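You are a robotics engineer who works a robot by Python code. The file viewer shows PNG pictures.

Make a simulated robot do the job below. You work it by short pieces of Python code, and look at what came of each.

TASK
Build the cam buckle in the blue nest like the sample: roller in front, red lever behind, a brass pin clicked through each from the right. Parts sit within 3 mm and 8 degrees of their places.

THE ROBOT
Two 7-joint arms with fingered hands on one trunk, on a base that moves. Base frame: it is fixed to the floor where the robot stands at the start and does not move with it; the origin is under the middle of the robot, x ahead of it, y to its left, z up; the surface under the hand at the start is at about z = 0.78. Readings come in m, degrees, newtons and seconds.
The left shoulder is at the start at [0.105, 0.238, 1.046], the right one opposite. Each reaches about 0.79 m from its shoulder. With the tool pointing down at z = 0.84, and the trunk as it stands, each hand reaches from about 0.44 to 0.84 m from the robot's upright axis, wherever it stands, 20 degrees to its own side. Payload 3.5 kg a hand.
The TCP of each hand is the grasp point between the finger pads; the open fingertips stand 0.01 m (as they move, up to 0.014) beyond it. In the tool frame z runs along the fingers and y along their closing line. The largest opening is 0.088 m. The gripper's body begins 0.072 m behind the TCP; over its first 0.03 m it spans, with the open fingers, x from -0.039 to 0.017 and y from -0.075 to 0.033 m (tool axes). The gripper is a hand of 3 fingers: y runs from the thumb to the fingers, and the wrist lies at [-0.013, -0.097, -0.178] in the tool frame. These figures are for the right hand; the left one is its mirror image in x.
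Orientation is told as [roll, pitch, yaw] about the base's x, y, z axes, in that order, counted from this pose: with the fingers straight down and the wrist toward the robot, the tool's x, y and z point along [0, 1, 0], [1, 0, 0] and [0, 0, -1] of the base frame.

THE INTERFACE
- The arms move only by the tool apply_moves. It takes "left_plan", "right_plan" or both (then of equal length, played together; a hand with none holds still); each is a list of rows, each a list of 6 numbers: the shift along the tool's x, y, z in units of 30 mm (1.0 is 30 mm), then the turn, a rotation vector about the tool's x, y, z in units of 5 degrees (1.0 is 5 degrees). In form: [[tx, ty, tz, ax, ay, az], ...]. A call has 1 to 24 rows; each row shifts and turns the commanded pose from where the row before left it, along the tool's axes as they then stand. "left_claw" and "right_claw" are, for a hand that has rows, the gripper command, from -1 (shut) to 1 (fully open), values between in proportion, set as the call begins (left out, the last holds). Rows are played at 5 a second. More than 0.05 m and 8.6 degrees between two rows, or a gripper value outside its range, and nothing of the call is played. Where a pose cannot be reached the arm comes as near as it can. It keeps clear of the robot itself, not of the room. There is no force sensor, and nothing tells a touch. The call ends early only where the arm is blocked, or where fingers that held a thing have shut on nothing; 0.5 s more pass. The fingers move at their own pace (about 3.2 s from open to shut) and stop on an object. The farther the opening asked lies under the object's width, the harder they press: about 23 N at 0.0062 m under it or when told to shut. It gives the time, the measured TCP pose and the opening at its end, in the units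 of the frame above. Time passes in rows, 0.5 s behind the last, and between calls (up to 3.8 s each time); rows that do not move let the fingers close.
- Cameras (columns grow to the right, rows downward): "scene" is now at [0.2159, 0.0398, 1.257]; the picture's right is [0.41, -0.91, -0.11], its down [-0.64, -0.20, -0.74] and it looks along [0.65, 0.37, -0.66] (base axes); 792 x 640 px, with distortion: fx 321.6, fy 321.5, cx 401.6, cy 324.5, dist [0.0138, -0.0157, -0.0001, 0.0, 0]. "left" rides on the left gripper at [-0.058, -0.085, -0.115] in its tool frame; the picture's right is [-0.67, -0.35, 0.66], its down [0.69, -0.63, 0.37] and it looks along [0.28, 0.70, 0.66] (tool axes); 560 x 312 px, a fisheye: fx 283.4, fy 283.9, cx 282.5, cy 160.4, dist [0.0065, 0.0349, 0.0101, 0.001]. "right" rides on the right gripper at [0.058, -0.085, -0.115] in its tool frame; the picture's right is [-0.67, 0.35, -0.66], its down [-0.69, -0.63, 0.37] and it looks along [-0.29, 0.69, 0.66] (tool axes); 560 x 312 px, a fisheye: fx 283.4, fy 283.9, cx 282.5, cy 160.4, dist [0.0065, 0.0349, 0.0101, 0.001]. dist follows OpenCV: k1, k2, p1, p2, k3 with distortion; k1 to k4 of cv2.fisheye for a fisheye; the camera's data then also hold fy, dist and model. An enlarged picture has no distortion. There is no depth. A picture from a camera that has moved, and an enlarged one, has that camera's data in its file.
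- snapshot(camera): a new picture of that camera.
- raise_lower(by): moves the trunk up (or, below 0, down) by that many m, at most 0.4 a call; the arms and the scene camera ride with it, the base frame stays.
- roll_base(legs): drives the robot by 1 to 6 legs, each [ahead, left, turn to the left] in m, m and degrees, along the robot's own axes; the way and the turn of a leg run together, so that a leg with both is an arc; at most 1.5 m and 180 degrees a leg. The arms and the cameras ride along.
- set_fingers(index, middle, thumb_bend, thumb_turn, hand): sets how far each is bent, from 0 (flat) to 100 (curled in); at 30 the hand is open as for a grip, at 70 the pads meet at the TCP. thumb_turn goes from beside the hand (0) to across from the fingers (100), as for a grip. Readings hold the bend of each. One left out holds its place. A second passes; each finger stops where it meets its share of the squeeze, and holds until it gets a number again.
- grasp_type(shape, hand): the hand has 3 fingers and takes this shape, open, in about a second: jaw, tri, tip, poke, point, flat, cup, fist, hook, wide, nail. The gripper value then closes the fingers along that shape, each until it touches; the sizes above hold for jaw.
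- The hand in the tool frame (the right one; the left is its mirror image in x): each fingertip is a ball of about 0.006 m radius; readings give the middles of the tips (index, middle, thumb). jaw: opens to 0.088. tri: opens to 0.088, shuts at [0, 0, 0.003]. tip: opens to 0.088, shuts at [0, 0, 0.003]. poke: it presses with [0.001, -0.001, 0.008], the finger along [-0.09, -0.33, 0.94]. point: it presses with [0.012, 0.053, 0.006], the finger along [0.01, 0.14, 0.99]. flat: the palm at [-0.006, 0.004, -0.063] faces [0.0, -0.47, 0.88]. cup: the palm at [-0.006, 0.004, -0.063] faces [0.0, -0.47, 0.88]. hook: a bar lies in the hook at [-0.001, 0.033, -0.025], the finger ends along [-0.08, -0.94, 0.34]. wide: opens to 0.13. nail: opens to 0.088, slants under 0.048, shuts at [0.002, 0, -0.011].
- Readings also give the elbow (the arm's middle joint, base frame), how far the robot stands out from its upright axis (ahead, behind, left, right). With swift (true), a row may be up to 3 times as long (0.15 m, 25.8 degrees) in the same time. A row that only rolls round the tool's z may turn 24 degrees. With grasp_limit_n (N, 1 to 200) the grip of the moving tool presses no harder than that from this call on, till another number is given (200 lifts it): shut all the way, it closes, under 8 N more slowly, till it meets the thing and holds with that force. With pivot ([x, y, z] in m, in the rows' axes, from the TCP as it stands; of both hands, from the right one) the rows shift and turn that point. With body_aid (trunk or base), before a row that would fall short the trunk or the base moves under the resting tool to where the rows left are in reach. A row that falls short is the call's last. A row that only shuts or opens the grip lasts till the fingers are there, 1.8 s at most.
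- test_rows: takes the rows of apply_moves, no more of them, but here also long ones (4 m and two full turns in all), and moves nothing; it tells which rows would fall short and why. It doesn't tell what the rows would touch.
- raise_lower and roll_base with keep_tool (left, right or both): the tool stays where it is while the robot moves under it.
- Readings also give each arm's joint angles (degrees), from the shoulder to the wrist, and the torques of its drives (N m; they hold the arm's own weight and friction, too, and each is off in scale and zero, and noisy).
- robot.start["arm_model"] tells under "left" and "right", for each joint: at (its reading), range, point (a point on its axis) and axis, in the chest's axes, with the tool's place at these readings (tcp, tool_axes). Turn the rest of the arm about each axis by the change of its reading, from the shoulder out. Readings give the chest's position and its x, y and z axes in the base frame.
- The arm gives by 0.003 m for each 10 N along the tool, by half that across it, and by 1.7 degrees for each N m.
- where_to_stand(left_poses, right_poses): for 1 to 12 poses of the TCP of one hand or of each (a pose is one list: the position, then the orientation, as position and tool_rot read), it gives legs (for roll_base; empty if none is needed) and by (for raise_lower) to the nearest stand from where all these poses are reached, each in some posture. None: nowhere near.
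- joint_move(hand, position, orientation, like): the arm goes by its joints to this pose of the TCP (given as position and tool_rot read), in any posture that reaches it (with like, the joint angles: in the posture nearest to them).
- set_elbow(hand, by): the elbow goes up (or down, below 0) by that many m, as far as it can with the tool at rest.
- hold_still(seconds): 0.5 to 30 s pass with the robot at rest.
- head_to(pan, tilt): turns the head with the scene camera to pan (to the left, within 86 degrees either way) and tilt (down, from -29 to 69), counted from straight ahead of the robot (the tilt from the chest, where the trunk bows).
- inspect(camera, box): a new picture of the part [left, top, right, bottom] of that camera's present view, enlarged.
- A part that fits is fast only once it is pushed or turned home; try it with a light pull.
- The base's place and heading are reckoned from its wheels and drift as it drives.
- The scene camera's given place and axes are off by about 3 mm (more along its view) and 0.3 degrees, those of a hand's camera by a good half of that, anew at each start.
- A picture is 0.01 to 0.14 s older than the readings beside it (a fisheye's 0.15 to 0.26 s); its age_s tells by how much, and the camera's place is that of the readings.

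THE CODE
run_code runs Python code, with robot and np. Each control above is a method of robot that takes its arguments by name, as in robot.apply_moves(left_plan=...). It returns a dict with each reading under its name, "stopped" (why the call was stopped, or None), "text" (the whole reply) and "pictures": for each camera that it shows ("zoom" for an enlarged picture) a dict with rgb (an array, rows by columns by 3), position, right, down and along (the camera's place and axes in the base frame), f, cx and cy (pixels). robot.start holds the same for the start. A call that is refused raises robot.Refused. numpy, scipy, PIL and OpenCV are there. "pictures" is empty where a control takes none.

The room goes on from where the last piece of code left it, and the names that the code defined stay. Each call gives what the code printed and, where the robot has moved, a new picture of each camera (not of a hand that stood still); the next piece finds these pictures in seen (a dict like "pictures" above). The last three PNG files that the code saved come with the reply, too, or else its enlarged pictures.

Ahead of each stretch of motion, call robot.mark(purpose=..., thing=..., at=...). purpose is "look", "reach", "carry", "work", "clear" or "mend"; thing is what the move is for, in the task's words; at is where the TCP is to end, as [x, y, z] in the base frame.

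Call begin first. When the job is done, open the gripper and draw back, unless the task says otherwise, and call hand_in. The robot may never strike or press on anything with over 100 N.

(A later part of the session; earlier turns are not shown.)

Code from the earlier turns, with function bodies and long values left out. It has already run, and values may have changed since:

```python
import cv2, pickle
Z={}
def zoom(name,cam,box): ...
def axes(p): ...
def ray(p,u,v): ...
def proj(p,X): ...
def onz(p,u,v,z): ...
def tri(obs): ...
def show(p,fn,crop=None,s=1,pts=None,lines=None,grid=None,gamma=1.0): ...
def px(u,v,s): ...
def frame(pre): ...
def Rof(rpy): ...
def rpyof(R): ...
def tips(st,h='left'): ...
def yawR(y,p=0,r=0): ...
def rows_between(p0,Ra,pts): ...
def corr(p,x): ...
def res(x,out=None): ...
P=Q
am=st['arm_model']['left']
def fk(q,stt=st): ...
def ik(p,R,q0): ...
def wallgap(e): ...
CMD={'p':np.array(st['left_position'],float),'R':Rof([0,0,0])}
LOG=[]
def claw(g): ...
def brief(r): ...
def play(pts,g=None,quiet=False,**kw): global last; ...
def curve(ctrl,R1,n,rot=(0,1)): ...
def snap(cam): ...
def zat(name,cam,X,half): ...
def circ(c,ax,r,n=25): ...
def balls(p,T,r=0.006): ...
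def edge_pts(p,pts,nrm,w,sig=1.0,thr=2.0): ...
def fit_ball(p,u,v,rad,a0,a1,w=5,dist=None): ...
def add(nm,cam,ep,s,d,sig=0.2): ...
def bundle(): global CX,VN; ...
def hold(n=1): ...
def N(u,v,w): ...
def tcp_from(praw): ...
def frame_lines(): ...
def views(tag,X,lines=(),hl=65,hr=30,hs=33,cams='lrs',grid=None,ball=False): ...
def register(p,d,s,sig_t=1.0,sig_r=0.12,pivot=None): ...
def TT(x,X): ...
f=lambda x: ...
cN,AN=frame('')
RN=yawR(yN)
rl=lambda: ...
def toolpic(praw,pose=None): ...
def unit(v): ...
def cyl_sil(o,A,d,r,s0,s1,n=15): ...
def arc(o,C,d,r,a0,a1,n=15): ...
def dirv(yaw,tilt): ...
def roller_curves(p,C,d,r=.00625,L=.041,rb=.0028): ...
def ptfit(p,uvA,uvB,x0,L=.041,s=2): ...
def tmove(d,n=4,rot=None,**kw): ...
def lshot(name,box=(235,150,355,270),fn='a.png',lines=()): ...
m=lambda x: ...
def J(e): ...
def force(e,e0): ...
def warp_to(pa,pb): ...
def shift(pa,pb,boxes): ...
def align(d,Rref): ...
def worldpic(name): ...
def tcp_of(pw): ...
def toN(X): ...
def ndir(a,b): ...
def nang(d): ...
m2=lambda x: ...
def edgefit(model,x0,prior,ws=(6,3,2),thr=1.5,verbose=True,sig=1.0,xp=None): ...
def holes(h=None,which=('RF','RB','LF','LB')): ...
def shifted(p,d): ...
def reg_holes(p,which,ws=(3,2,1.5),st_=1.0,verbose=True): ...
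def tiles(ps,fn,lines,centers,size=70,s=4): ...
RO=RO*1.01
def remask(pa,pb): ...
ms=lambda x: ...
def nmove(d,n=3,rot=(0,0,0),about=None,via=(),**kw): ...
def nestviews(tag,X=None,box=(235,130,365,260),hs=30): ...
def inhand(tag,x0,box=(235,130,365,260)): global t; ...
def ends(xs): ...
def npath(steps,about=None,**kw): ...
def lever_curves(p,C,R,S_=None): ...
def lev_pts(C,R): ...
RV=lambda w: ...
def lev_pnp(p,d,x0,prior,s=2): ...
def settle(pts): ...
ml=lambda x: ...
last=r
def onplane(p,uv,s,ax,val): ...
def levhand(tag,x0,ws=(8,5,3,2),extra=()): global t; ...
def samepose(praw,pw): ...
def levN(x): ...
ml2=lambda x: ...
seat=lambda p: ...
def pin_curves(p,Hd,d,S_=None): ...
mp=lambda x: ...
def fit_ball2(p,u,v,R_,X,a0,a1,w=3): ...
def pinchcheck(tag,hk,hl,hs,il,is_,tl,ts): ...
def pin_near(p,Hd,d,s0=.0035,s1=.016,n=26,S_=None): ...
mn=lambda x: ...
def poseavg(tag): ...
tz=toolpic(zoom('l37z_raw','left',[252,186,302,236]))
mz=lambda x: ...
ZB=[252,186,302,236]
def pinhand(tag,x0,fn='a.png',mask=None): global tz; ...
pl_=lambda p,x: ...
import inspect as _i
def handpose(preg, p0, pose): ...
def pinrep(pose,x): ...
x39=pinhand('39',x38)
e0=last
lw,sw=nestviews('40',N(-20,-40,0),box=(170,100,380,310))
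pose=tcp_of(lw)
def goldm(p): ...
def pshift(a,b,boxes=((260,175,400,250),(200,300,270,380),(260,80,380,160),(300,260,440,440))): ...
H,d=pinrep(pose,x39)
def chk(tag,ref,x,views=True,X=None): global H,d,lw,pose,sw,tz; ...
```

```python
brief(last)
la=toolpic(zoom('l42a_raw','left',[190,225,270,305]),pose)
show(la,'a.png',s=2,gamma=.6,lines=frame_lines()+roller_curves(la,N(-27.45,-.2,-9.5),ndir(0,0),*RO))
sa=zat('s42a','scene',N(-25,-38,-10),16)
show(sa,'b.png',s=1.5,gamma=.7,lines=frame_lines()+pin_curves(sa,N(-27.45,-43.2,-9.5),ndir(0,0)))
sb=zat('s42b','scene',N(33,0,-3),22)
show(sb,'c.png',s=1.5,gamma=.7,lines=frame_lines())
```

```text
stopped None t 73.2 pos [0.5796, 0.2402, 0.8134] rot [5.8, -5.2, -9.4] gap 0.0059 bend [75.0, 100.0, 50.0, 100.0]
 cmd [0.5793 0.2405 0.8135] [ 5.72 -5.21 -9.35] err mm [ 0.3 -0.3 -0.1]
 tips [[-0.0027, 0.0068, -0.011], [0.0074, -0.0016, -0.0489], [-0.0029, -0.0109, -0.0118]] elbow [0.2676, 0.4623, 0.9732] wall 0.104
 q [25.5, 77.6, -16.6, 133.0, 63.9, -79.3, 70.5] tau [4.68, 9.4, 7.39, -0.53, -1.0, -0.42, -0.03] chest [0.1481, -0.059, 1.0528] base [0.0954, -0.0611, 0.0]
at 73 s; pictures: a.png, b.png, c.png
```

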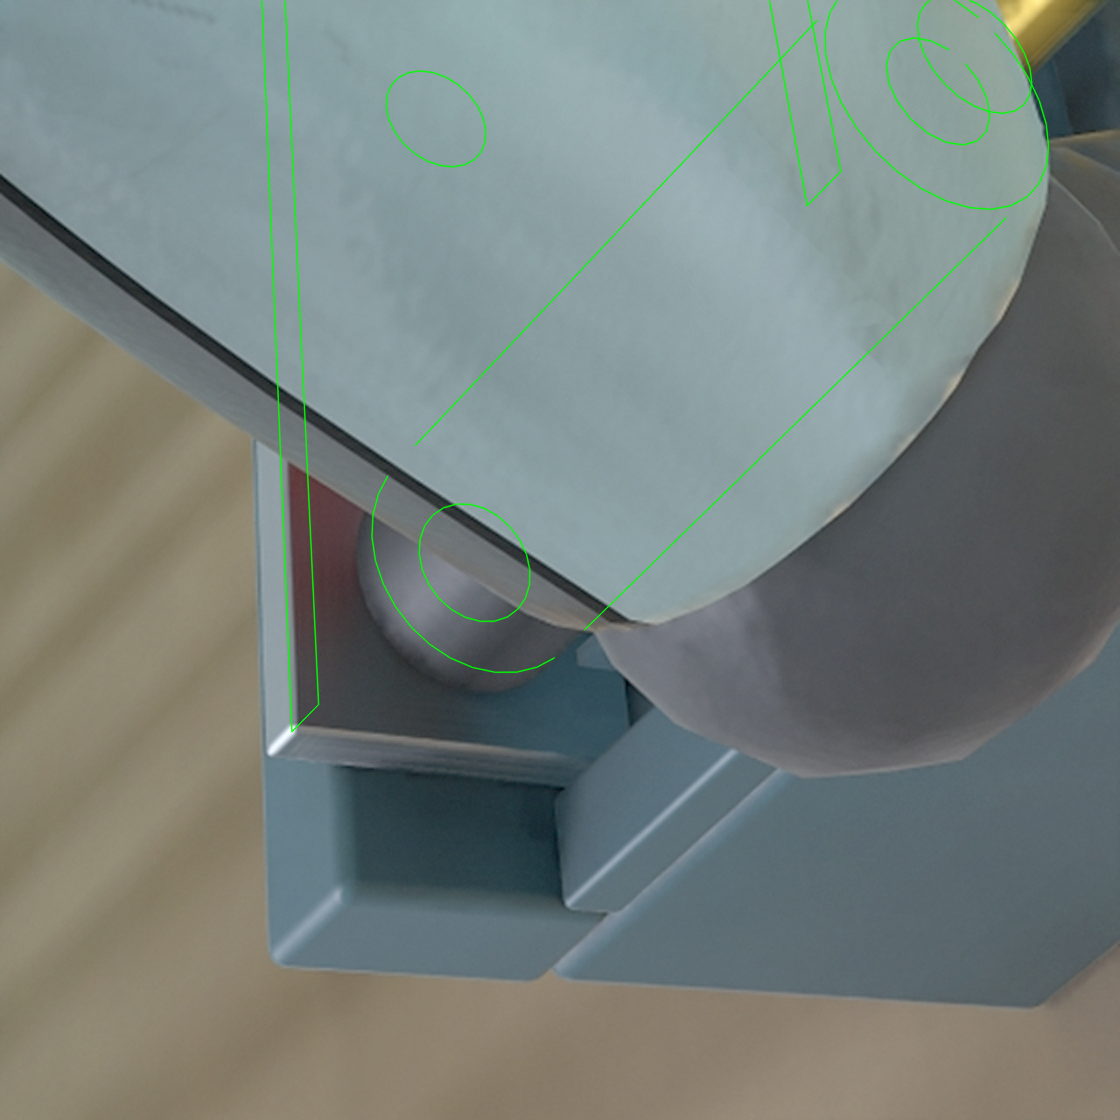

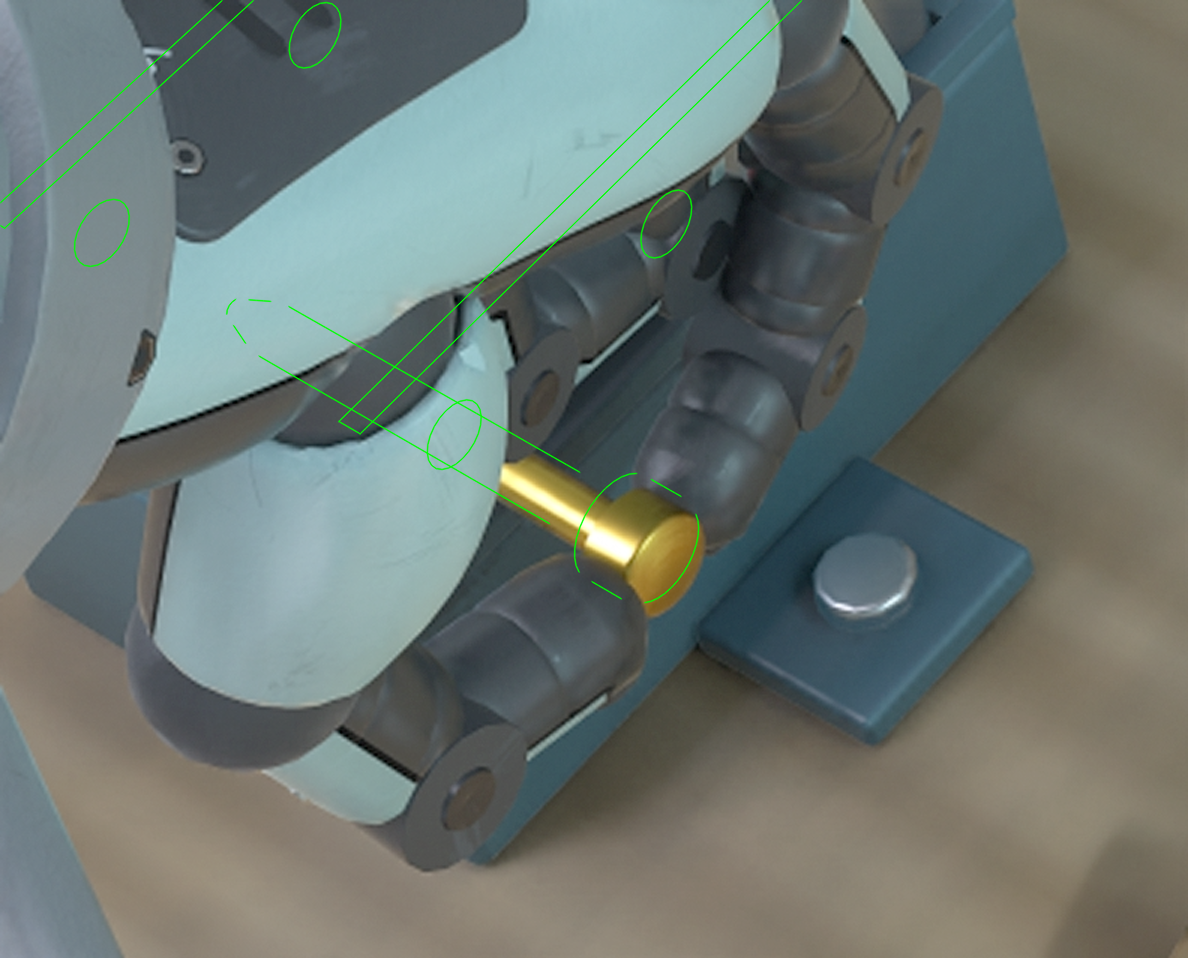

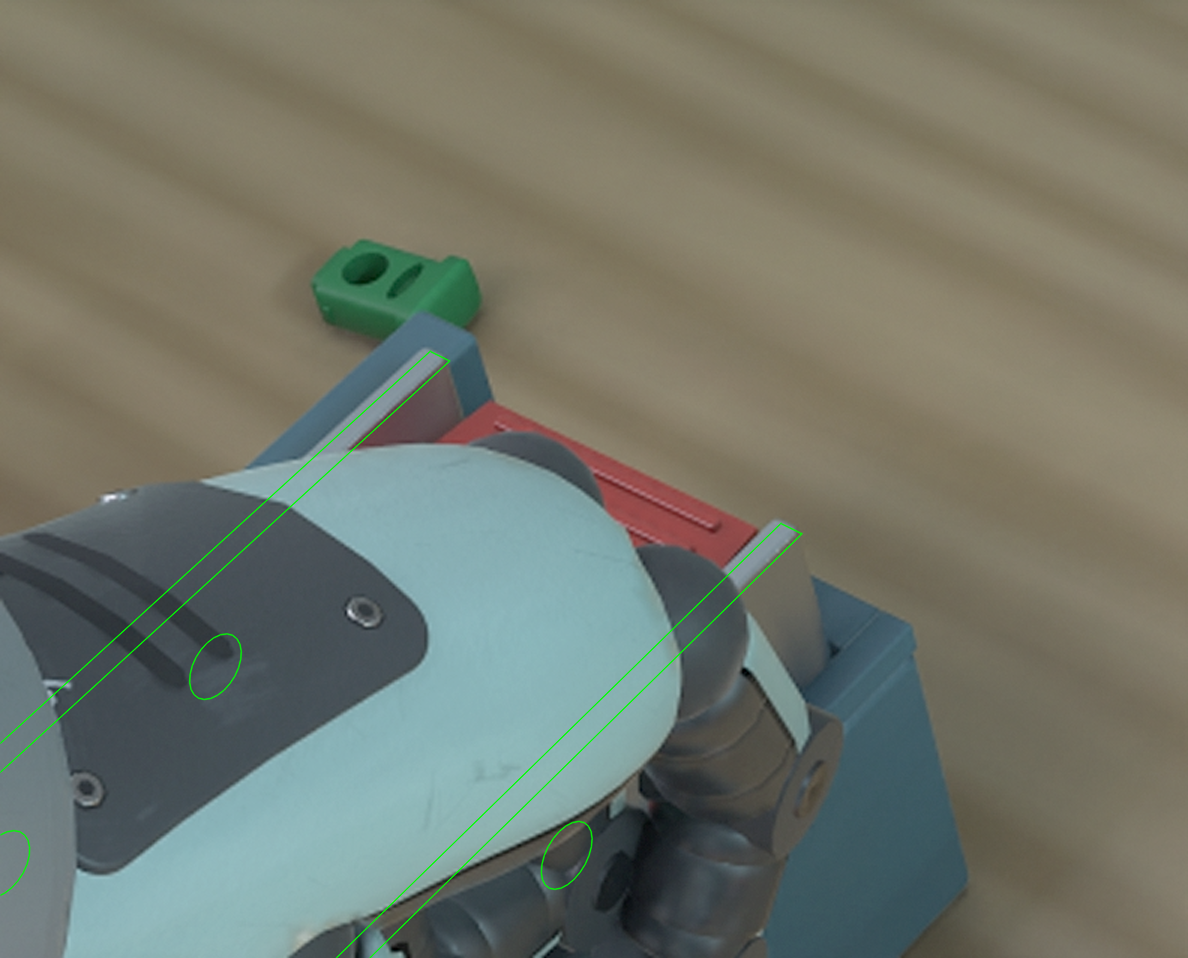

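```python
print([k for k in Z.keys()][-60:])
lb=toolpic(zoom('l42b_raw','left',[200,130,300,230]),pose)
show(lb,'a.png',s=2,gamma=.45,lines=frame_lines())
show(sa,'b.png',s=3,gamma=.45,crop=(280,60,640,420),lines=frame_lines())
lc=toolpic(zoom('l42c_raw','left',[230,195,330,295]),pose)
show(lc,'c.png',s=2,gamma=.45,lines=frame_lines())
```

```text
['l32_raw', 's32_raw', 's32', 's33k_raw', 's33k', 'l34_raw', 'l34_t', 's34_raw', 's34', 's34n_raw', 's34n', 'l35_raw', 'l35_t', 's35_raw', 's35', 'l35w_raw', 'l36_raw', 'l36_t', 's36_raw', 's36', 'l37_raw', 'l37_t', 's37_raw', 's37', 'r37_raw', 'r37', 's37b_raw', 's37b', 'r37b_raw', 'r37b', 'l37z_raw', 'l38z_raw', 'tz38', 'l38_raw', 's38_raw', 's38', 'l39a_raw', 'l39b_raw', 'l39z_raw', 'tz39', 'l40z_raw', 'tz40', 'l40_raw', 's40_raw', 's40', 'l41z_raw', 'tz41', 'l41_raw', 's41_raw', 's41', 'l42z_raw', 'tz42', 'l42_raw', 's42_raw', 's42', 'l42a_raw', 's42a_raw', 's42a', 's42b_raw', 's42b']
at 73 s; pictures: a.png, b.png, c.png
```

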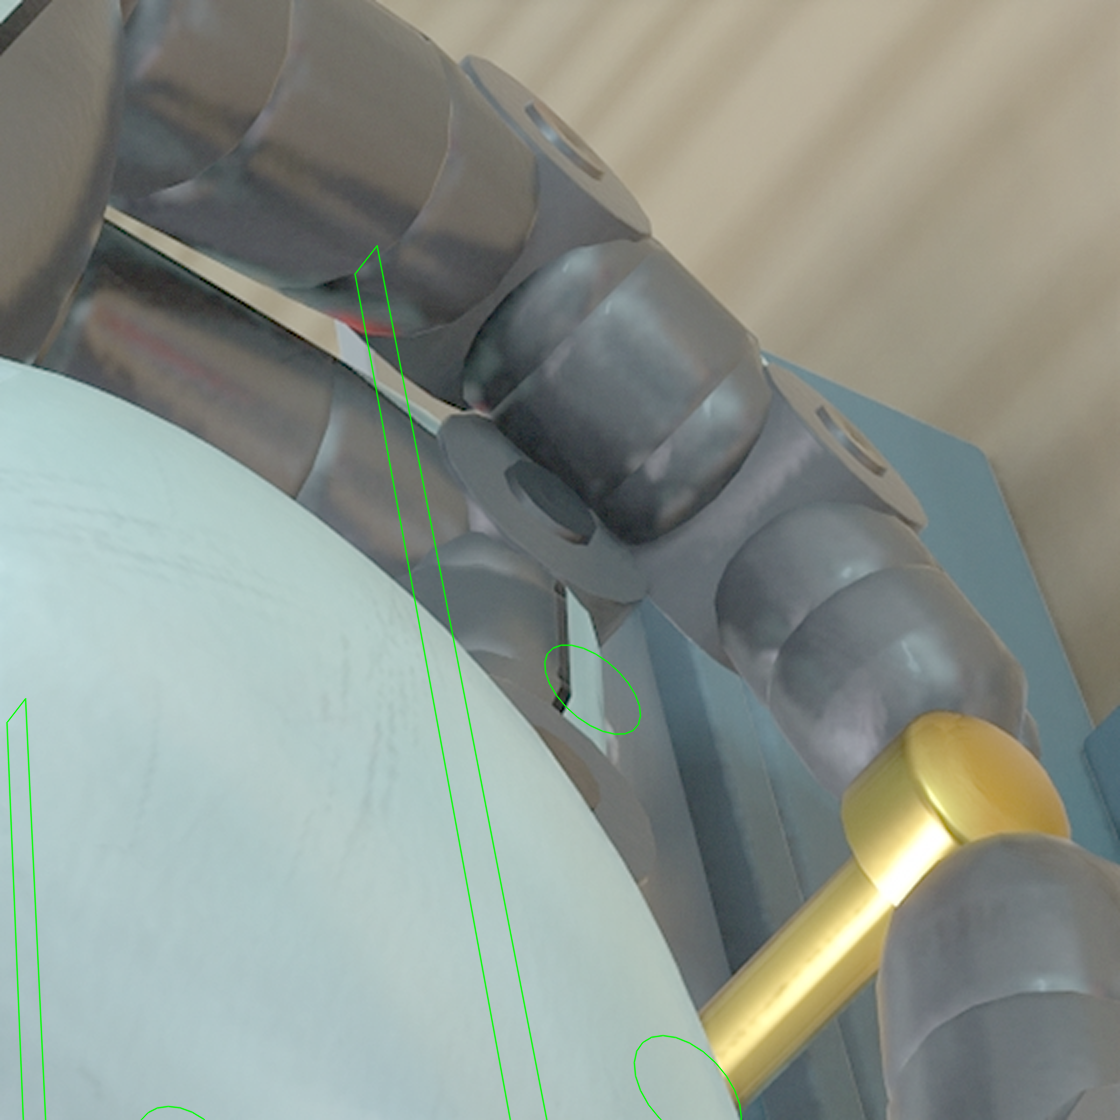

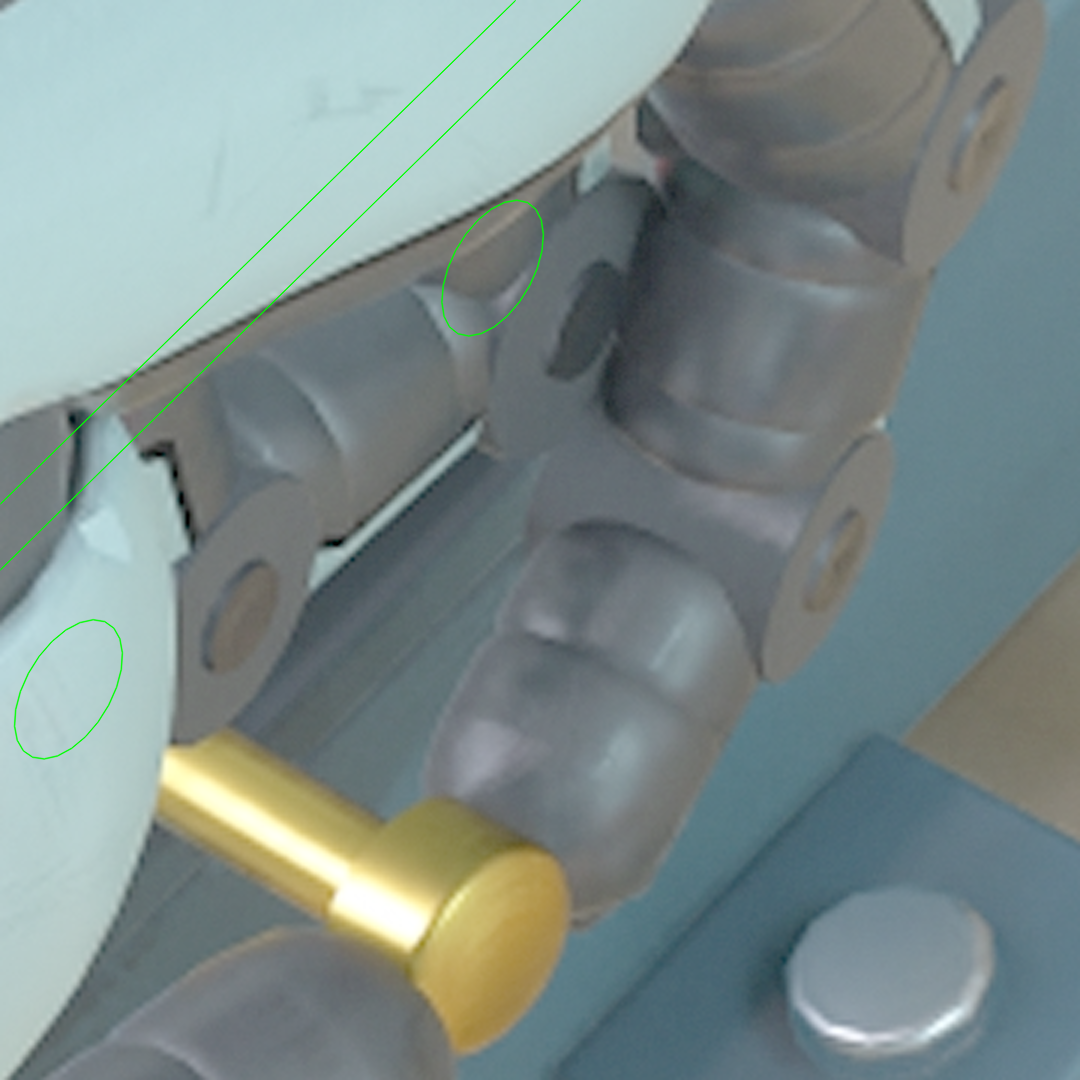

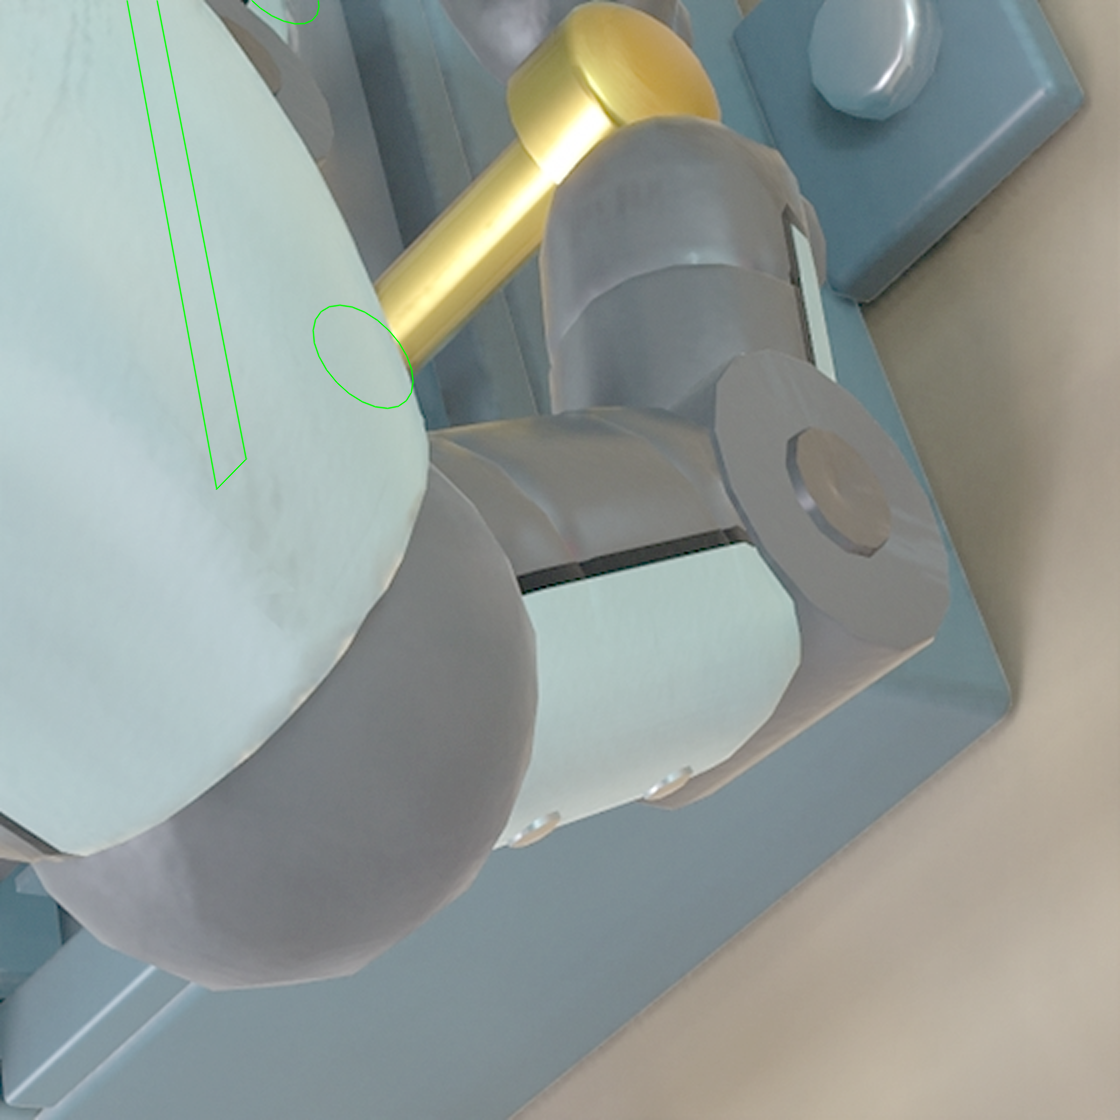

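```python
cs=lambda u,v:(280+px(u,v,3)[0],60+px(u,v,3)[1])
obs={'mPIP':((lb,*px(556,503,2)),(sa,*cs(590,321))),'mDIP':((lb,*px(558,765,2)),(sa,*cs(248,615))),'iPIP':((lb,*px(568,140,2)),(sa,*cs(987,137))),'iDIP':((lb,*px(856,439,2)),(sa,*cs(841,561))),'tIP':((lc,*px(843,490,2)),(sa,*px(472,799,1.5))),'head':((lb,*px(995,785,2)),(sa,*cs(492,949))),'screw':((lc,*px(868,52,2)),(sa,*cs(892,965)))}
for k,o in obs.items():
    X,r=tri(o);print(k,'nest',toN(X).round(1),'tool',(pose[1].T@(X-pose[0])*1000).round(1),r)
print(toN(lb['position']),toN(sa['position']))
for i in range(-4,0):
    r=LOG[i][2];print(r['left_joint torques'],r['left_joint angles'],r['chest position'])
```

```text
mPIP nest [ -7.8 -41.    6.2] tool [  2.1  19.9 -26.3] [0.46, 0.46]
mDIP nest [-31.3 -44.7  13.3] tool [  0.6  -3.  -35.8] [0.4, 0.4]
iPIP nest [  7.1 -52.   10. ] tool [ -9.3  34.6 -30. ] [0.5, 0.5]
iDIP nest [ -4.8 -49.6  -7.7] tool [ -8.   21.2 -13.2] [0.49, 0.49]
tIP nest [-55.9 -53.   -7.3] tool [ -8.3 -29.7 -18.3] [0.63, 0.63]
head nest [-28.  -49.1  -9.6] tool [ -6.3  -2.  -13.3] [0.56, 0.56]
screw nest [  2.7 -34.3 -54.4] tool [ 2.1 25.2 35.4] [1.0, 1.0]
[-118.1866 -116.3439   80.7102] [-231.0552 -354.0613  422.985 ]
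[5.9, 7.41, 6.55, 1.52, -0.36, 0.12, 0.05] [31.6, 72.3, -22.0, 136.5, 64.2, -89.4, 78.7] [0.1482, -0.0584, 1.0528]
[5.34, 7.75, 6.82, 1.28, -0.4, 0.19, 0.02] [30.2, 73.8, -20.7, 135.6, 63.7, -86.9, 76.0] [0.1482, -0.0584, 1.0528]
[5.05, 8.16, 6.89, 1.34, -0.42, 0.15, 0.05] [29.5, 74.6, -19.9, 135.2, 63.9, -85.5, 75.1] [0.1482, -0.0584, 1.0528]
[4.68, 9.4, 7.39, -0.53, -1.0, -0.42, -0.03] [25.5, 77.6, -16.6, 133.0, 63.9, -79.3, 70.5] [0.1481, -0.059, 1.0528]
at 73 s; pictures: none, as the robot has not moved
```

```python
lcr=register(lc,[('screw',(868,52)),('nFR',(1010,706))],2,1.5,.15)
sar=register(sa,[('screw',(866,573)),('nFR',(484,865))],1.5,1.5,.1)
pose42=handpose(lcr,lc,pose);print((AN.T@(pose42[0]-CMD['p'])*1000).round(2))
lbr=toolpic(Z['l42b_raw'],pose42)
obs={'mPIP':((lbr,*px(556,503,2)),(sar,*cs(590,321))),'mDIP':((lbr,*px(558,765,2)),(sar,*cs(248,615))),'iPIP':((lbr,*px(568,140,2)),(sar,*cs(987,137))),'iDIP':((lbr,*px(856,439,2)),(sar,*cs(841,561))),'tIP':((lcr,*px(843,490,2)),(sar,*px(472,799,1.5))),'head':((lbr,*px(995,785,2)),(sar,*cs(492,949))),'screw':((lcr,*px(868,52,2)),(sar,*cs(892,965))),'tMCP':((lcr,*px(270,715,2)),(sar,*px(240,655,1.5)))}
HP={}
for k,o in obs.items():
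    X,r=tri(o);HP[k]=pose42[1].T@(X-pose42[0])*1000;print(k,'nest',toN(X).round(1),'tool',HP[k].round(1),r)
show(lcr,'a.png',s=2,gamma=.45,lines=frame_lines()+balls(lcr,[X],.0102))
show(sar,'b.png',s=1.5,gamma=.5,lines=frame_lines()+balls(sar,[X],.0102))
```

```text
reg [ 1.03 -3.36 -5.55  0.09 -0.05 -0.18] res mm [-0.29 -0.22  0.28  0.18]
reg [-0.   -0.02 -0.45 -0.   -0.   -0.01] res mm [ 0.03 -0.06 -0.03  0.06]
[-1.97 -5.4   3.63]
mPIP nest [-10.2 -45.4  10.4] tool [  2.9  19.7 -26.8] [0.55, 0.55]
mDIP nest [-33.1 -48.5  16.9] tool [  1.9  -2.6 -35.6] [0.58, 0.58]
iPIP nest [  4.1 -56.7  14.7] tool [ -8.7  33.7 -31. ] [0.53, 0.53]
iDIP nest [ -7.8 -54.4  -2.7] tool [ -7.4  20.4 -14.5] [0.59, 0.59]
tIP nest [-57.7 -57.1  -3.4] tool [ -7.1 -29.5 -18.4] [0.49, 0.49]
head nest [-30.5 -53.7  -4.9] tool [ -5.6  -2.4 -14.2] [0.54, 0.54]
screw nest [ -1.  -39.9 -47.9] tool [ 2.1 23.7 32.4] [0.13, 0.13]
tMCP nest [-68.1 -49.5  23. ] tool [  3.6 -36.9 -44.7] [0.39, 0.39]
at 73 s; pictures: a.png, b.png
```

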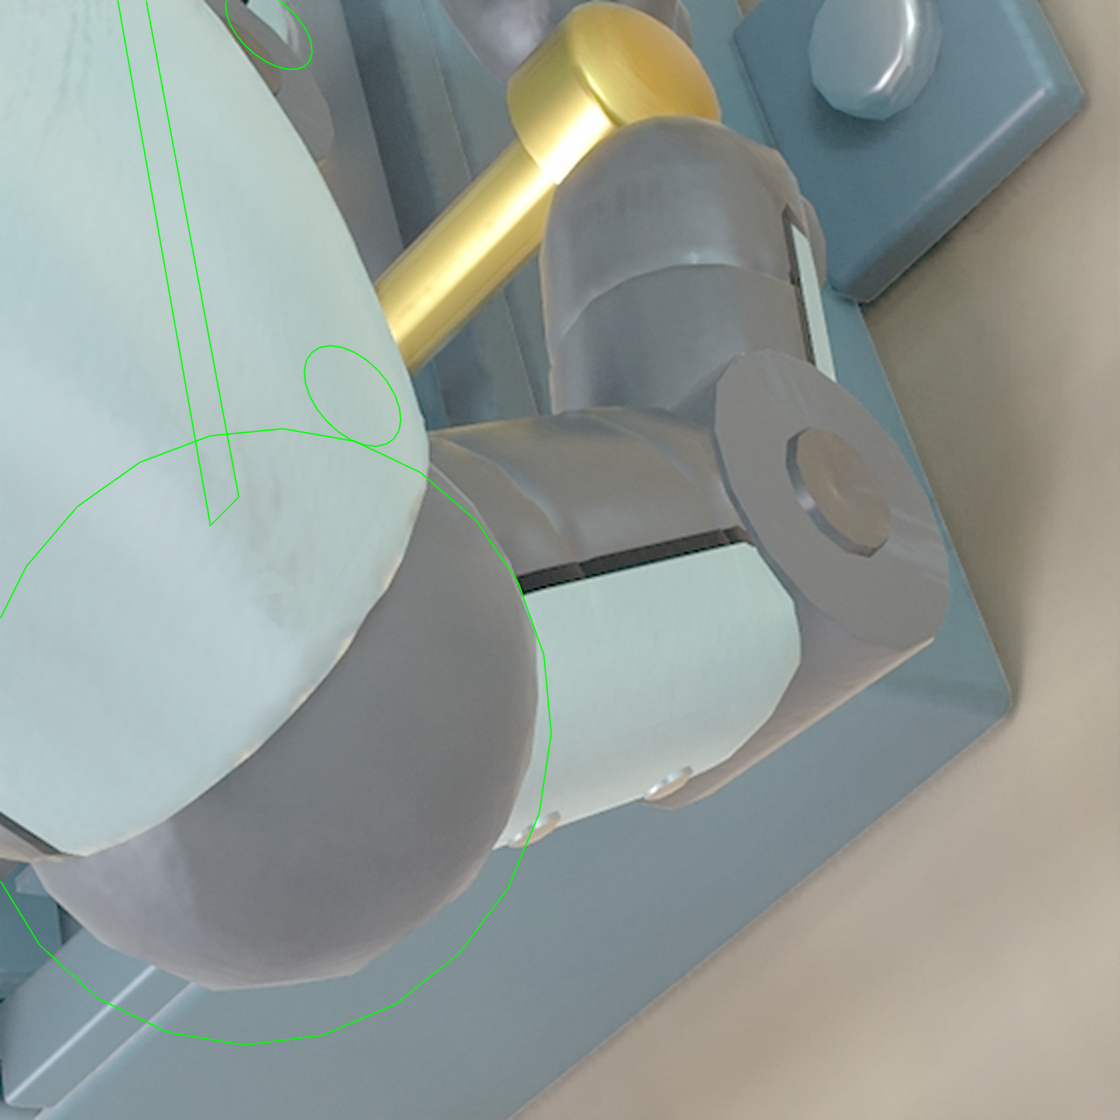

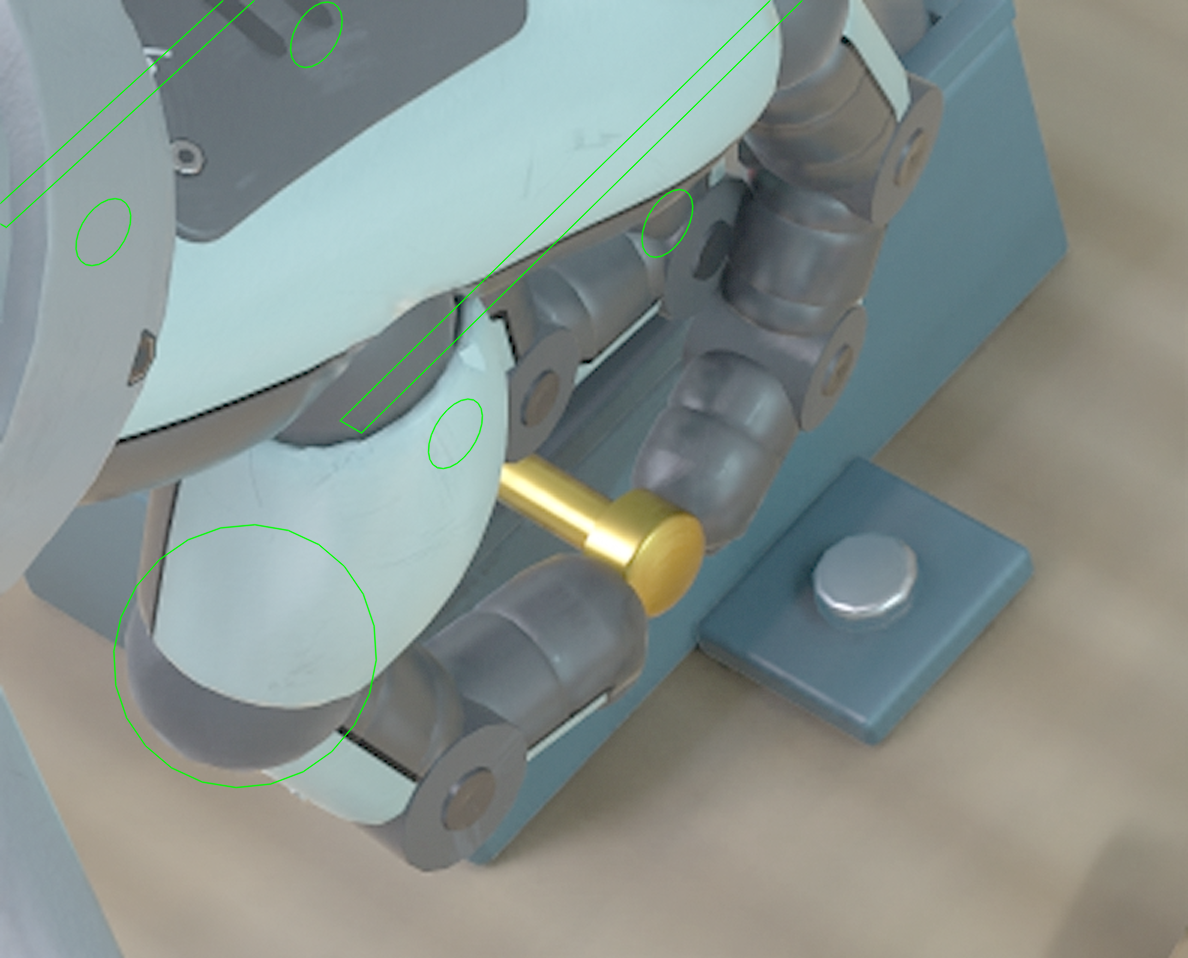

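```python
seen_=set()
for p_,R_,r in LOG:
    k=(r['left_shape'],r['left_finger_gap'])
    if k not in seen_:
        seen_.add(k);print(r['time_s'],k,r['left_bend'],(np.array(r['left_fingertips'])*1000).round(1).tolist())
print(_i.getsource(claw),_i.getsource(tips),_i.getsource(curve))
```

```text
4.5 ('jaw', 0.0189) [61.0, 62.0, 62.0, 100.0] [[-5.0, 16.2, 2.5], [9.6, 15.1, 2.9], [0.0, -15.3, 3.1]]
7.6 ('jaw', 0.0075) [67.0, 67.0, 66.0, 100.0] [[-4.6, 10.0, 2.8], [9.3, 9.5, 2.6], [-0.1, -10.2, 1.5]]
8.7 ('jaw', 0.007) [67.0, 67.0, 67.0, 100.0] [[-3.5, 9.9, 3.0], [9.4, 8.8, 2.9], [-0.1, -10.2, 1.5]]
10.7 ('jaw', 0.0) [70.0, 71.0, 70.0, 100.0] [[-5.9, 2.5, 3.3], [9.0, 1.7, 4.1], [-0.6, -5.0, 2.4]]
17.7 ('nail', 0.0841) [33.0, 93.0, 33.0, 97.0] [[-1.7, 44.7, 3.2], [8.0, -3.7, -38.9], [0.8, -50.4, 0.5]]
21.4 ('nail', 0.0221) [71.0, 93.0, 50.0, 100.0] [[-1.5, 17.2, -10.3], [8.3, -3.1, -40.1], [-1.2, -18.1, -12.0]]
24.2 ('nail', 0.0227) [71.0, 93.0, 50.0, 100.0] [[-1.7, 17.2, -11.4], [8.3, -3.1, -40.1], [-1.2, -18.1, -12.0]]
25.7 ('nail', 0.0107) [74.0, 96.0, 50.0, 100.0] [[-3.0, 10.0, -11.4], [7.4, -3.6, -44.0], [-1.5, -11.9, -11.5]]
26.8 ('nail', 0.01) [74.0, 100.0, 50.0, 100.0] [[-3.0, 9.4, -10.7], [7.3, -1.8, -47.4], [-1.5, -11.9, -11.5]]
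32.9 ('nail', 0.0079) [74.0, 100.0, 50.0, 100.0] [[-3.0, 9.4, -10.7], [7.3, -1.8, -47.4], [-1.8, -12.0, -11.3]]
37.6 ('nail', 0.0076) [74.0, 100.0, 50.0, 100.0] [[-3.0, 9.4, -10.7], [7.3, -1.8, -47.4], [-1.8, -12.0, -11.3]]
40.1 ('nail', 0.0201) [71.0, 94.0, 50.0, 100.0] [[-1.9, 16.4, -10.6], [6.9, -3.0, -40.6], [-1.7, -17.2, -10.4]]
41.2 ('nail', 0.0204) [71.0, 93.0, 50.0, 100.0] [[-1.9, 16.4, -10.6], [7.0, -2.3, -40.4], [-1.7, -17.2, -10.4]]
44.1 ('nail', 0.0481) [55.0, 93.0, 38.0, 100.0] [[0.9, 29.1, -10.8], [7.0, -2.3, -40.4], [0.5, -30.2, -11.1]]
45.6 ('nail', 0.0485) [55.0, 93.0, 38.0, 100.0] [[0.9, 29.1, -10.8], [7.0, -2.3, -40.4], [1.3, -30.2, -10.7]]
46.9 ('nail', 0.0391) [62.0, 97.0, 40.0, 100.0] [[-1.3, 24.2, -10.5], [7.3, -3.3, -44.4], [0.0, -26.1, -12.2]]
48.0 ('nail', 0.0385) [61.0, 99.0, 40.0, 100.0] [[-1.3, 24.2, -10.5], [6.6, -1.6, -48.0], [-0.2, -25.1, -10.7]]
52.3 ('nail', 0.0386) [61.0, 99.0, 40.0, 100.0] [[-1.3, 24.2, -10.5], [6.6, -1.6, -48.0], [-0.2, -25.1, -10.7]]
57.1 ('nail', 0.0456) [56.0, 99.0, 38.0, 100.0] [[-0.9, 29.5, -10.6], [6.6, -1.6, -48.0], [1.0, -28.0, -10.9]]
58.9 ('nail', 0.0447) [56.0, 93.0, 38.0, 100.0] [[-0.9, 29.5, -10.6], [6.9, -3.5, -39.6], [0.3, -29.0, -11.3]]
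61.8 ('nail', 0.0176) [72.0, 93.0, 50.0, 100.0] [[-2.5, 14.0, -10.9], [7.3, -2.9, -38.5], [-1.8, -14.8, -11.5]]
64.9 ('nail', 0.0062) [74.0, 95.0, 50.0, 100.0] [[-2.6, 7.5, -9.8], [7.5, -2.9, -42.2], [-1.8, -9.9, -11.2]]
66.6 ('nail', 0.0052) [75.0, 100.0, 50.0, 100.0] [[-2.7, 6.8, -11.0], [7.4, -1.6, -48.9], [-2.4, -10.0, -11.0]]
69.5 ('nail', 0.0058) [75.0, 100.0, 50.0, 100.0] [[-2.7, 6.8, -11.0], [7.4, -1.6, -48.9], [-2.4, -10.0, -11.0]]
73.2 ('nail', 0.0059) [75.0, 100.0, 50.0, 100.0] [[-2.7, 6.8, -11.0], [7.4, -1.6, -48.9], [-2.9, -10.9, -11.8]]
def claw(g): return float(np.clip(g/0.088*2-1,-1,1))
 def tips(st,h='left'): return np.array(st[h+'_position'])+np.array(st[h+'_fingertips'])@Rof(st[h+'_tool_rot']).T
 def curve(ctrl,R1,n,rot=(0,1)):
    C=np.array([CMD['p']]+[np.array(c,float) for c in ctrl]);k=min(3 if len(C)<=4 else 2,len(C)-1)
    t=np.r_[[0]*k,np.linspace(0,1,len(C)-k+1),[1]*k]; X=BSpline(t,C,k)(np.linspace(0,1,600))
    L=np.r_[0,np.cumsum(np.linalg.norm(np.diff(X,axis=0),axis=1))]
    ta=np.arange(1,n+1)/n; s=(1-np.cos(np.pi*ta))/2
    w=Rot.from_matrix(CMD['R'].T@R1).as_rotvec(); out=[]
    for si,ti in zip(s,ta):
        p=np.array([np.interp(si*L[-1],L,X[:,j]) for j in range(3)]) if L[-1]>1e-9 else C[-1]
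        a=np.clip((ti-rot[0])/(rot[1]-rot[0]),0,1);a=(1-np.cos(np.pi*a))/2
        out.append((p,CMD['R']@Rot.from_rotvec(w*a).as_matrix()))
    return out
at 73 s; pictures: none, as the robot has not moved
```

```python
npath([(.1,.5,.6),(.1,1.8,.7),(.1,3,.7),(.1,3,.7)])
chk('43','42',x39);pshift(Z['tz39'],tz)
```

```text
stopped None t 74.1 pos [0.5797, 0.2403, 0.8147] rot [5.8, -5.2, -9.4] gap 0.0059 bend [75.0, 100.0, 50.0, 100.0]
 cmd [0.58   0.2434 0.8142] [ 5.72 -5.21 -9.35] err mm [-0.3 -3.1  0.5]
 tips [[-0.0027, 0.0068, -0.011], [0.0074, -0.0016, -0.0489], [-0.0029, -0.0109, -0.0118]] elbow [0.2701, 0.4662, 0.9761] wall 0.1
 q [25.3, 78.0, -16.3, 132.8, 64.2, -78.9, 70.1] tau [4.85, 9.8, 7.83, -1.4, -1.21, -0.57, -0.09] chest [0.1464, -0.0601, 1.0526] base [0.0954, -0.0611, 0.0]
F [ 2.8  5.2 -1.1]
shift px (15 px = 1 mm) head, shaft, index, thumb [(13, -9, 0.97), (6, 0, 1.0), (-1, -3, 0.92), (4, -3, 1.0)]
head [-27.12 -39.75  -8.99] tip [-27.2    7.25  -9.03] ang [-0.1  -0.05]
shift px (15 px = 1 mm) head, shaft, index, thumb [(23, -19, 0.9), (37, -31, 0.99), (-3, -4, 0.59), (11, -7, 0.99)]
at 74 s; pictures: scene, a.png, b.png, c.png
```

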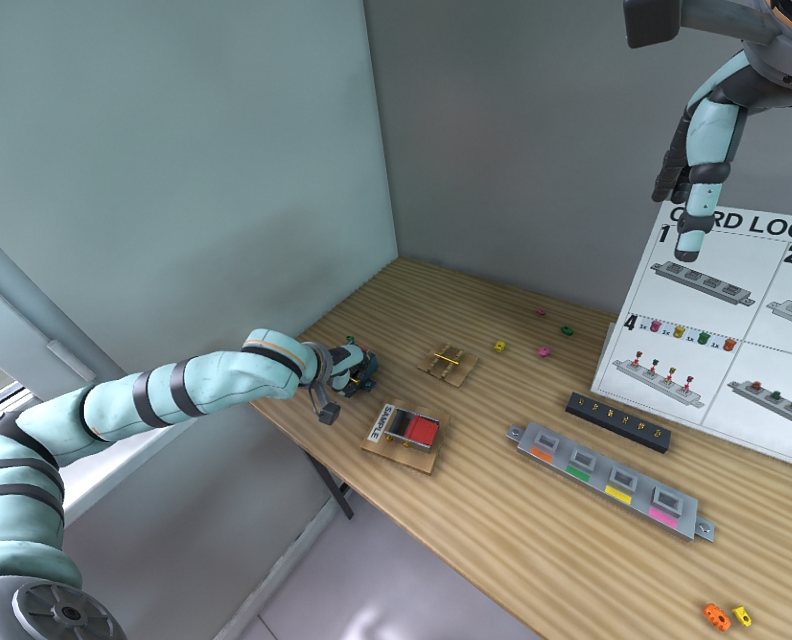

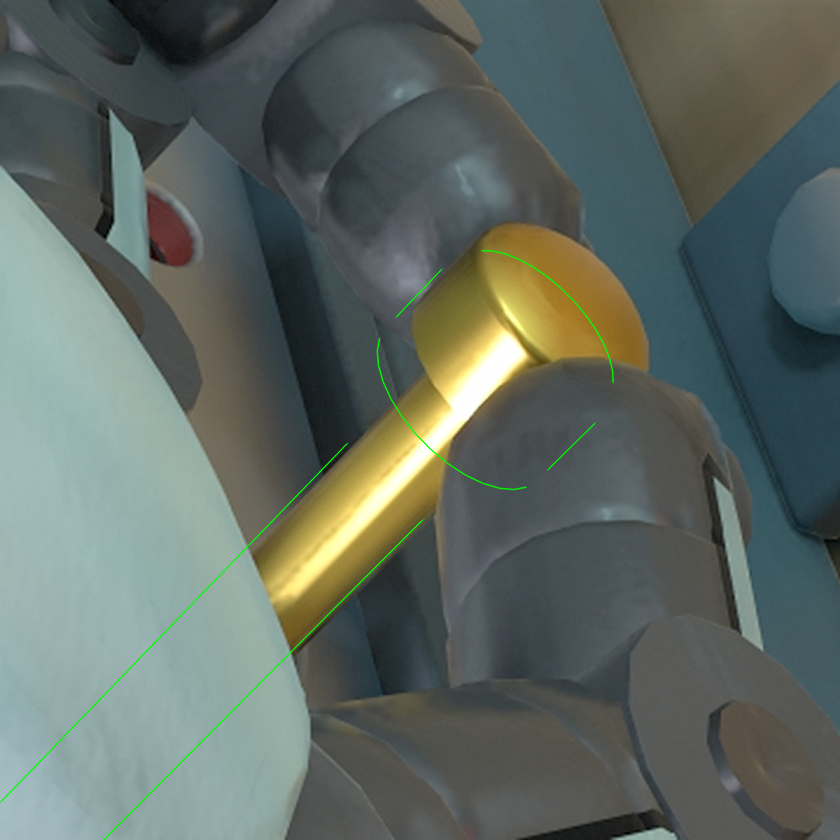

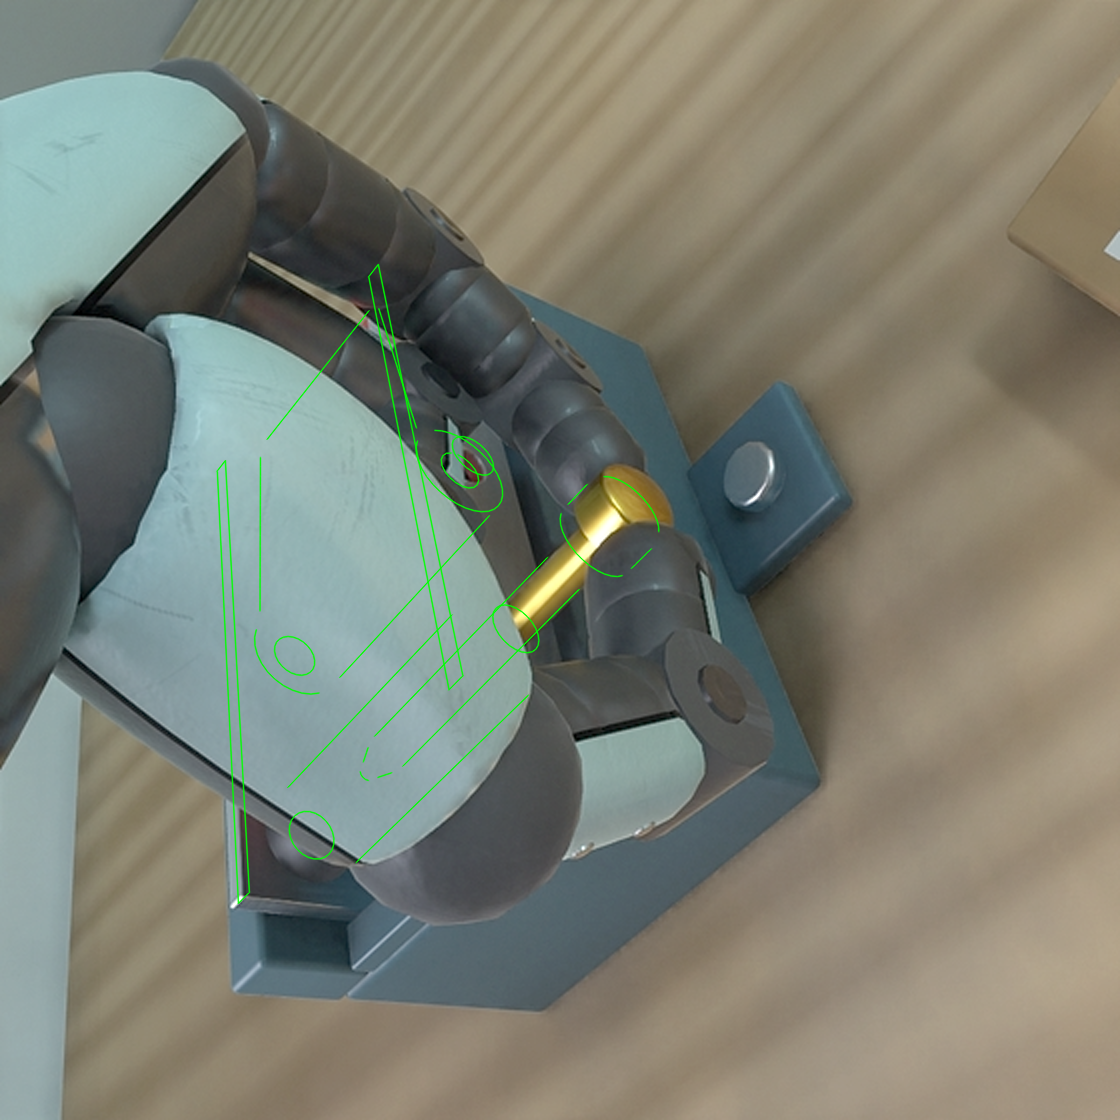

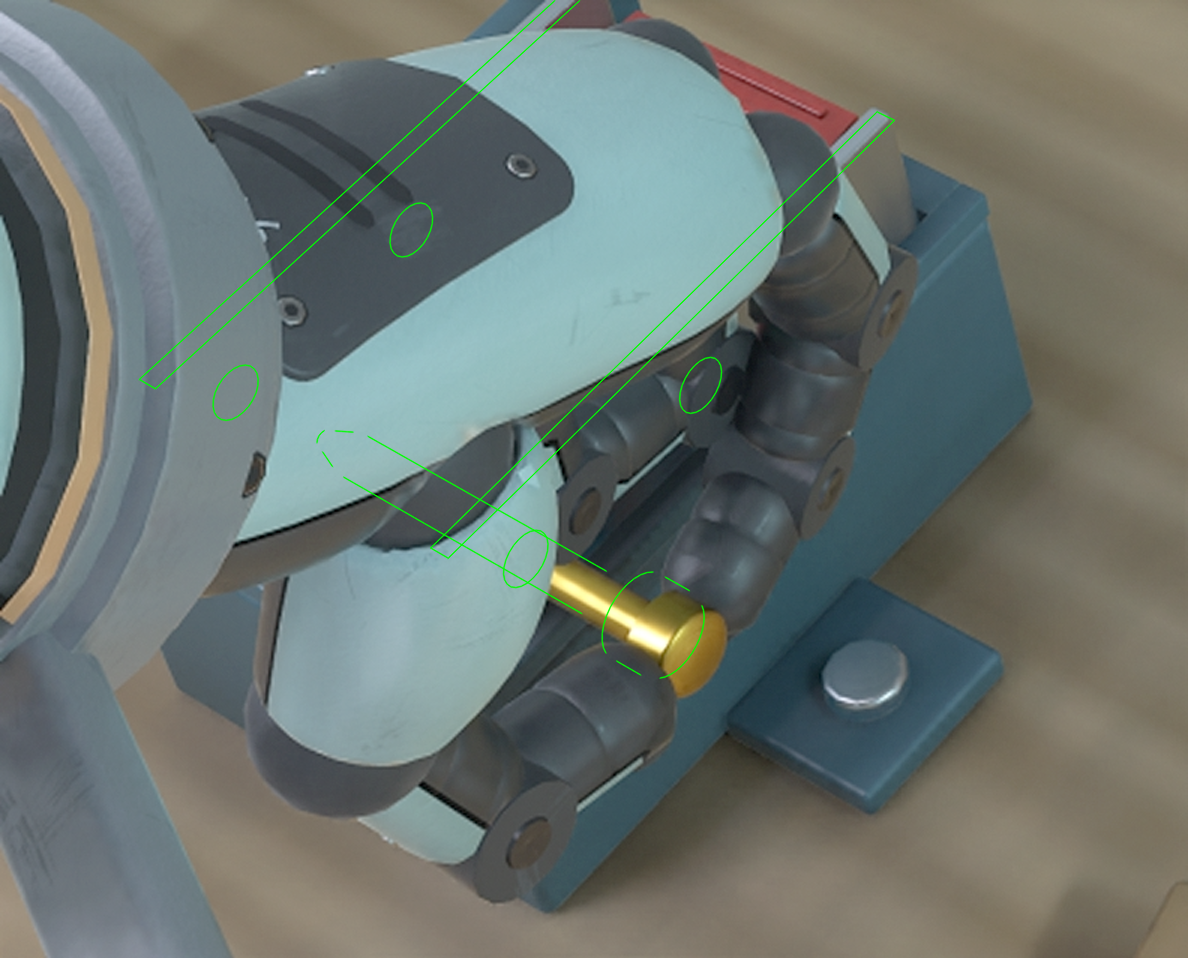

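```python
def match(a,b,X,h=22,m=40):
    ua=proj(a,X)[0].round().astype(int);ub=proj(b,X)[0];u0=ub.round().astype(int)
    A=a['rgb'].astype(np.float32);B=b['rgb'].astype(np.float32)
    r=cv2.matchTemplate(B[u0[1]-h-m:u0[1]+h+m,u0[0]-h-m:u0[0]+h+m],A[ua[1]-h:ua[1]+h,ua[0]-h:ua[0]+h],cv2.TM_CCOEFF_NORMED);j,i=np.unravel_index(r.argmax(),r.shape)
    sp=lambda l,c,r_:.5*(l-r_)/(l-2*c+r_)
    d=u0+np.array([i-m+sp(*r[j,i-1:i+2]),j-m+sp(*r[j-1:j+2,i])])+(proj(a,X)[0]-ua)-ub
    return d,r.max()
def jac(p,X): return np.array([proj(p,X+AN[:,k]*.001)[0]-proj(p,X)[0] for k in range(3)]).T
Xh=N(-27.7,-47,-9.7)
d1,c1=match(Z['s42'],Z['s43'],Xh);d2,c2=match(Z['s42'],Z['s43'],P['screw'],35);Jh=jac(Z['s43'],Xh)
print(d1,c1,d2,c2,Jh.round(2),'v,w',np.linalg.solve(Jh[:,1:],d1-d2))
print(am['range'])
for rho,yw,ph in [(20,0,0),(30,0,0),(45,0,0),(30,15,0),(30,15,-10)]:
    R1=AN@RV([0,0,yw])@RV([rho,0,0])@RV([0,ph,0])@AN.T@RN
    tp_=N(-27.45,-35,-9.5)-R1@np.array([-1.5,1,2.4])/1000
    t=robot.test_rows(left_plan=rows_between(CMD['p'],CMD['R'],curve([tp_],R1,12)));print(rho,yw,ph,rpyof(R1).round(1),t['text'][:300])
```

```text
[-4.1907 -8.0885] 0.99226993 [ 0.1455 -0.2541] 0.9904032 [[ 4.25 -4.66 -1.32]
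 [-4.39 -2.67 -3.97]] v,w [0.4602 1.6655]
[[-66.0, 170.0], [-23.0, 147.0], [-147.0, 147.0], [2.0, 144.0], [-164.0, 164.0], [-164.0, 164.0], [-172.0, 172.0]]
20 0 0 [ 20.    0.  -12.3] every row is in reach
left fingertips at the last pose, as now bent (base frame): [[0.583, 0.24, 0.837], [0.573, 0.239, 0.876], [0.565, 0.244, 0.838]]
30 0 0 [ 30.    0.  -12.3] every row is in reach
left fingertips at the last pose, as now bent (base frame): [[0.583, 0.239, 0.836], [0.571, 0.23, 0.874], [0.565, 0.242, 0.837]]
45 0 0 [ 45.    0.  -12.3] every row is in reach
left fingertips at the last pose, as now bent (base frame): [[0.582, 0.236, 0.834], [0.569, 0.219, 0.868], [0.564, 0.239, 0.834]]
30 15 0 [30.   0.   2.7] every row is in reach
left fingertips at the last pose, as now bent (base frame): [[0.585, 0.24, 0.836], [0.576, 0.229, 0.874], [0.567, 0.239, 0.837]]
30 15 -10 [30.4 -8.6 -2.3] every row is in reach
left fingertips at the last pose, as now bent (base frame): [[0.582, 0.239, 0.837], [0.567, 0.229, 0.873], [0.564, 0.24, 0.835]]
at 74 s; pictures: scene
```

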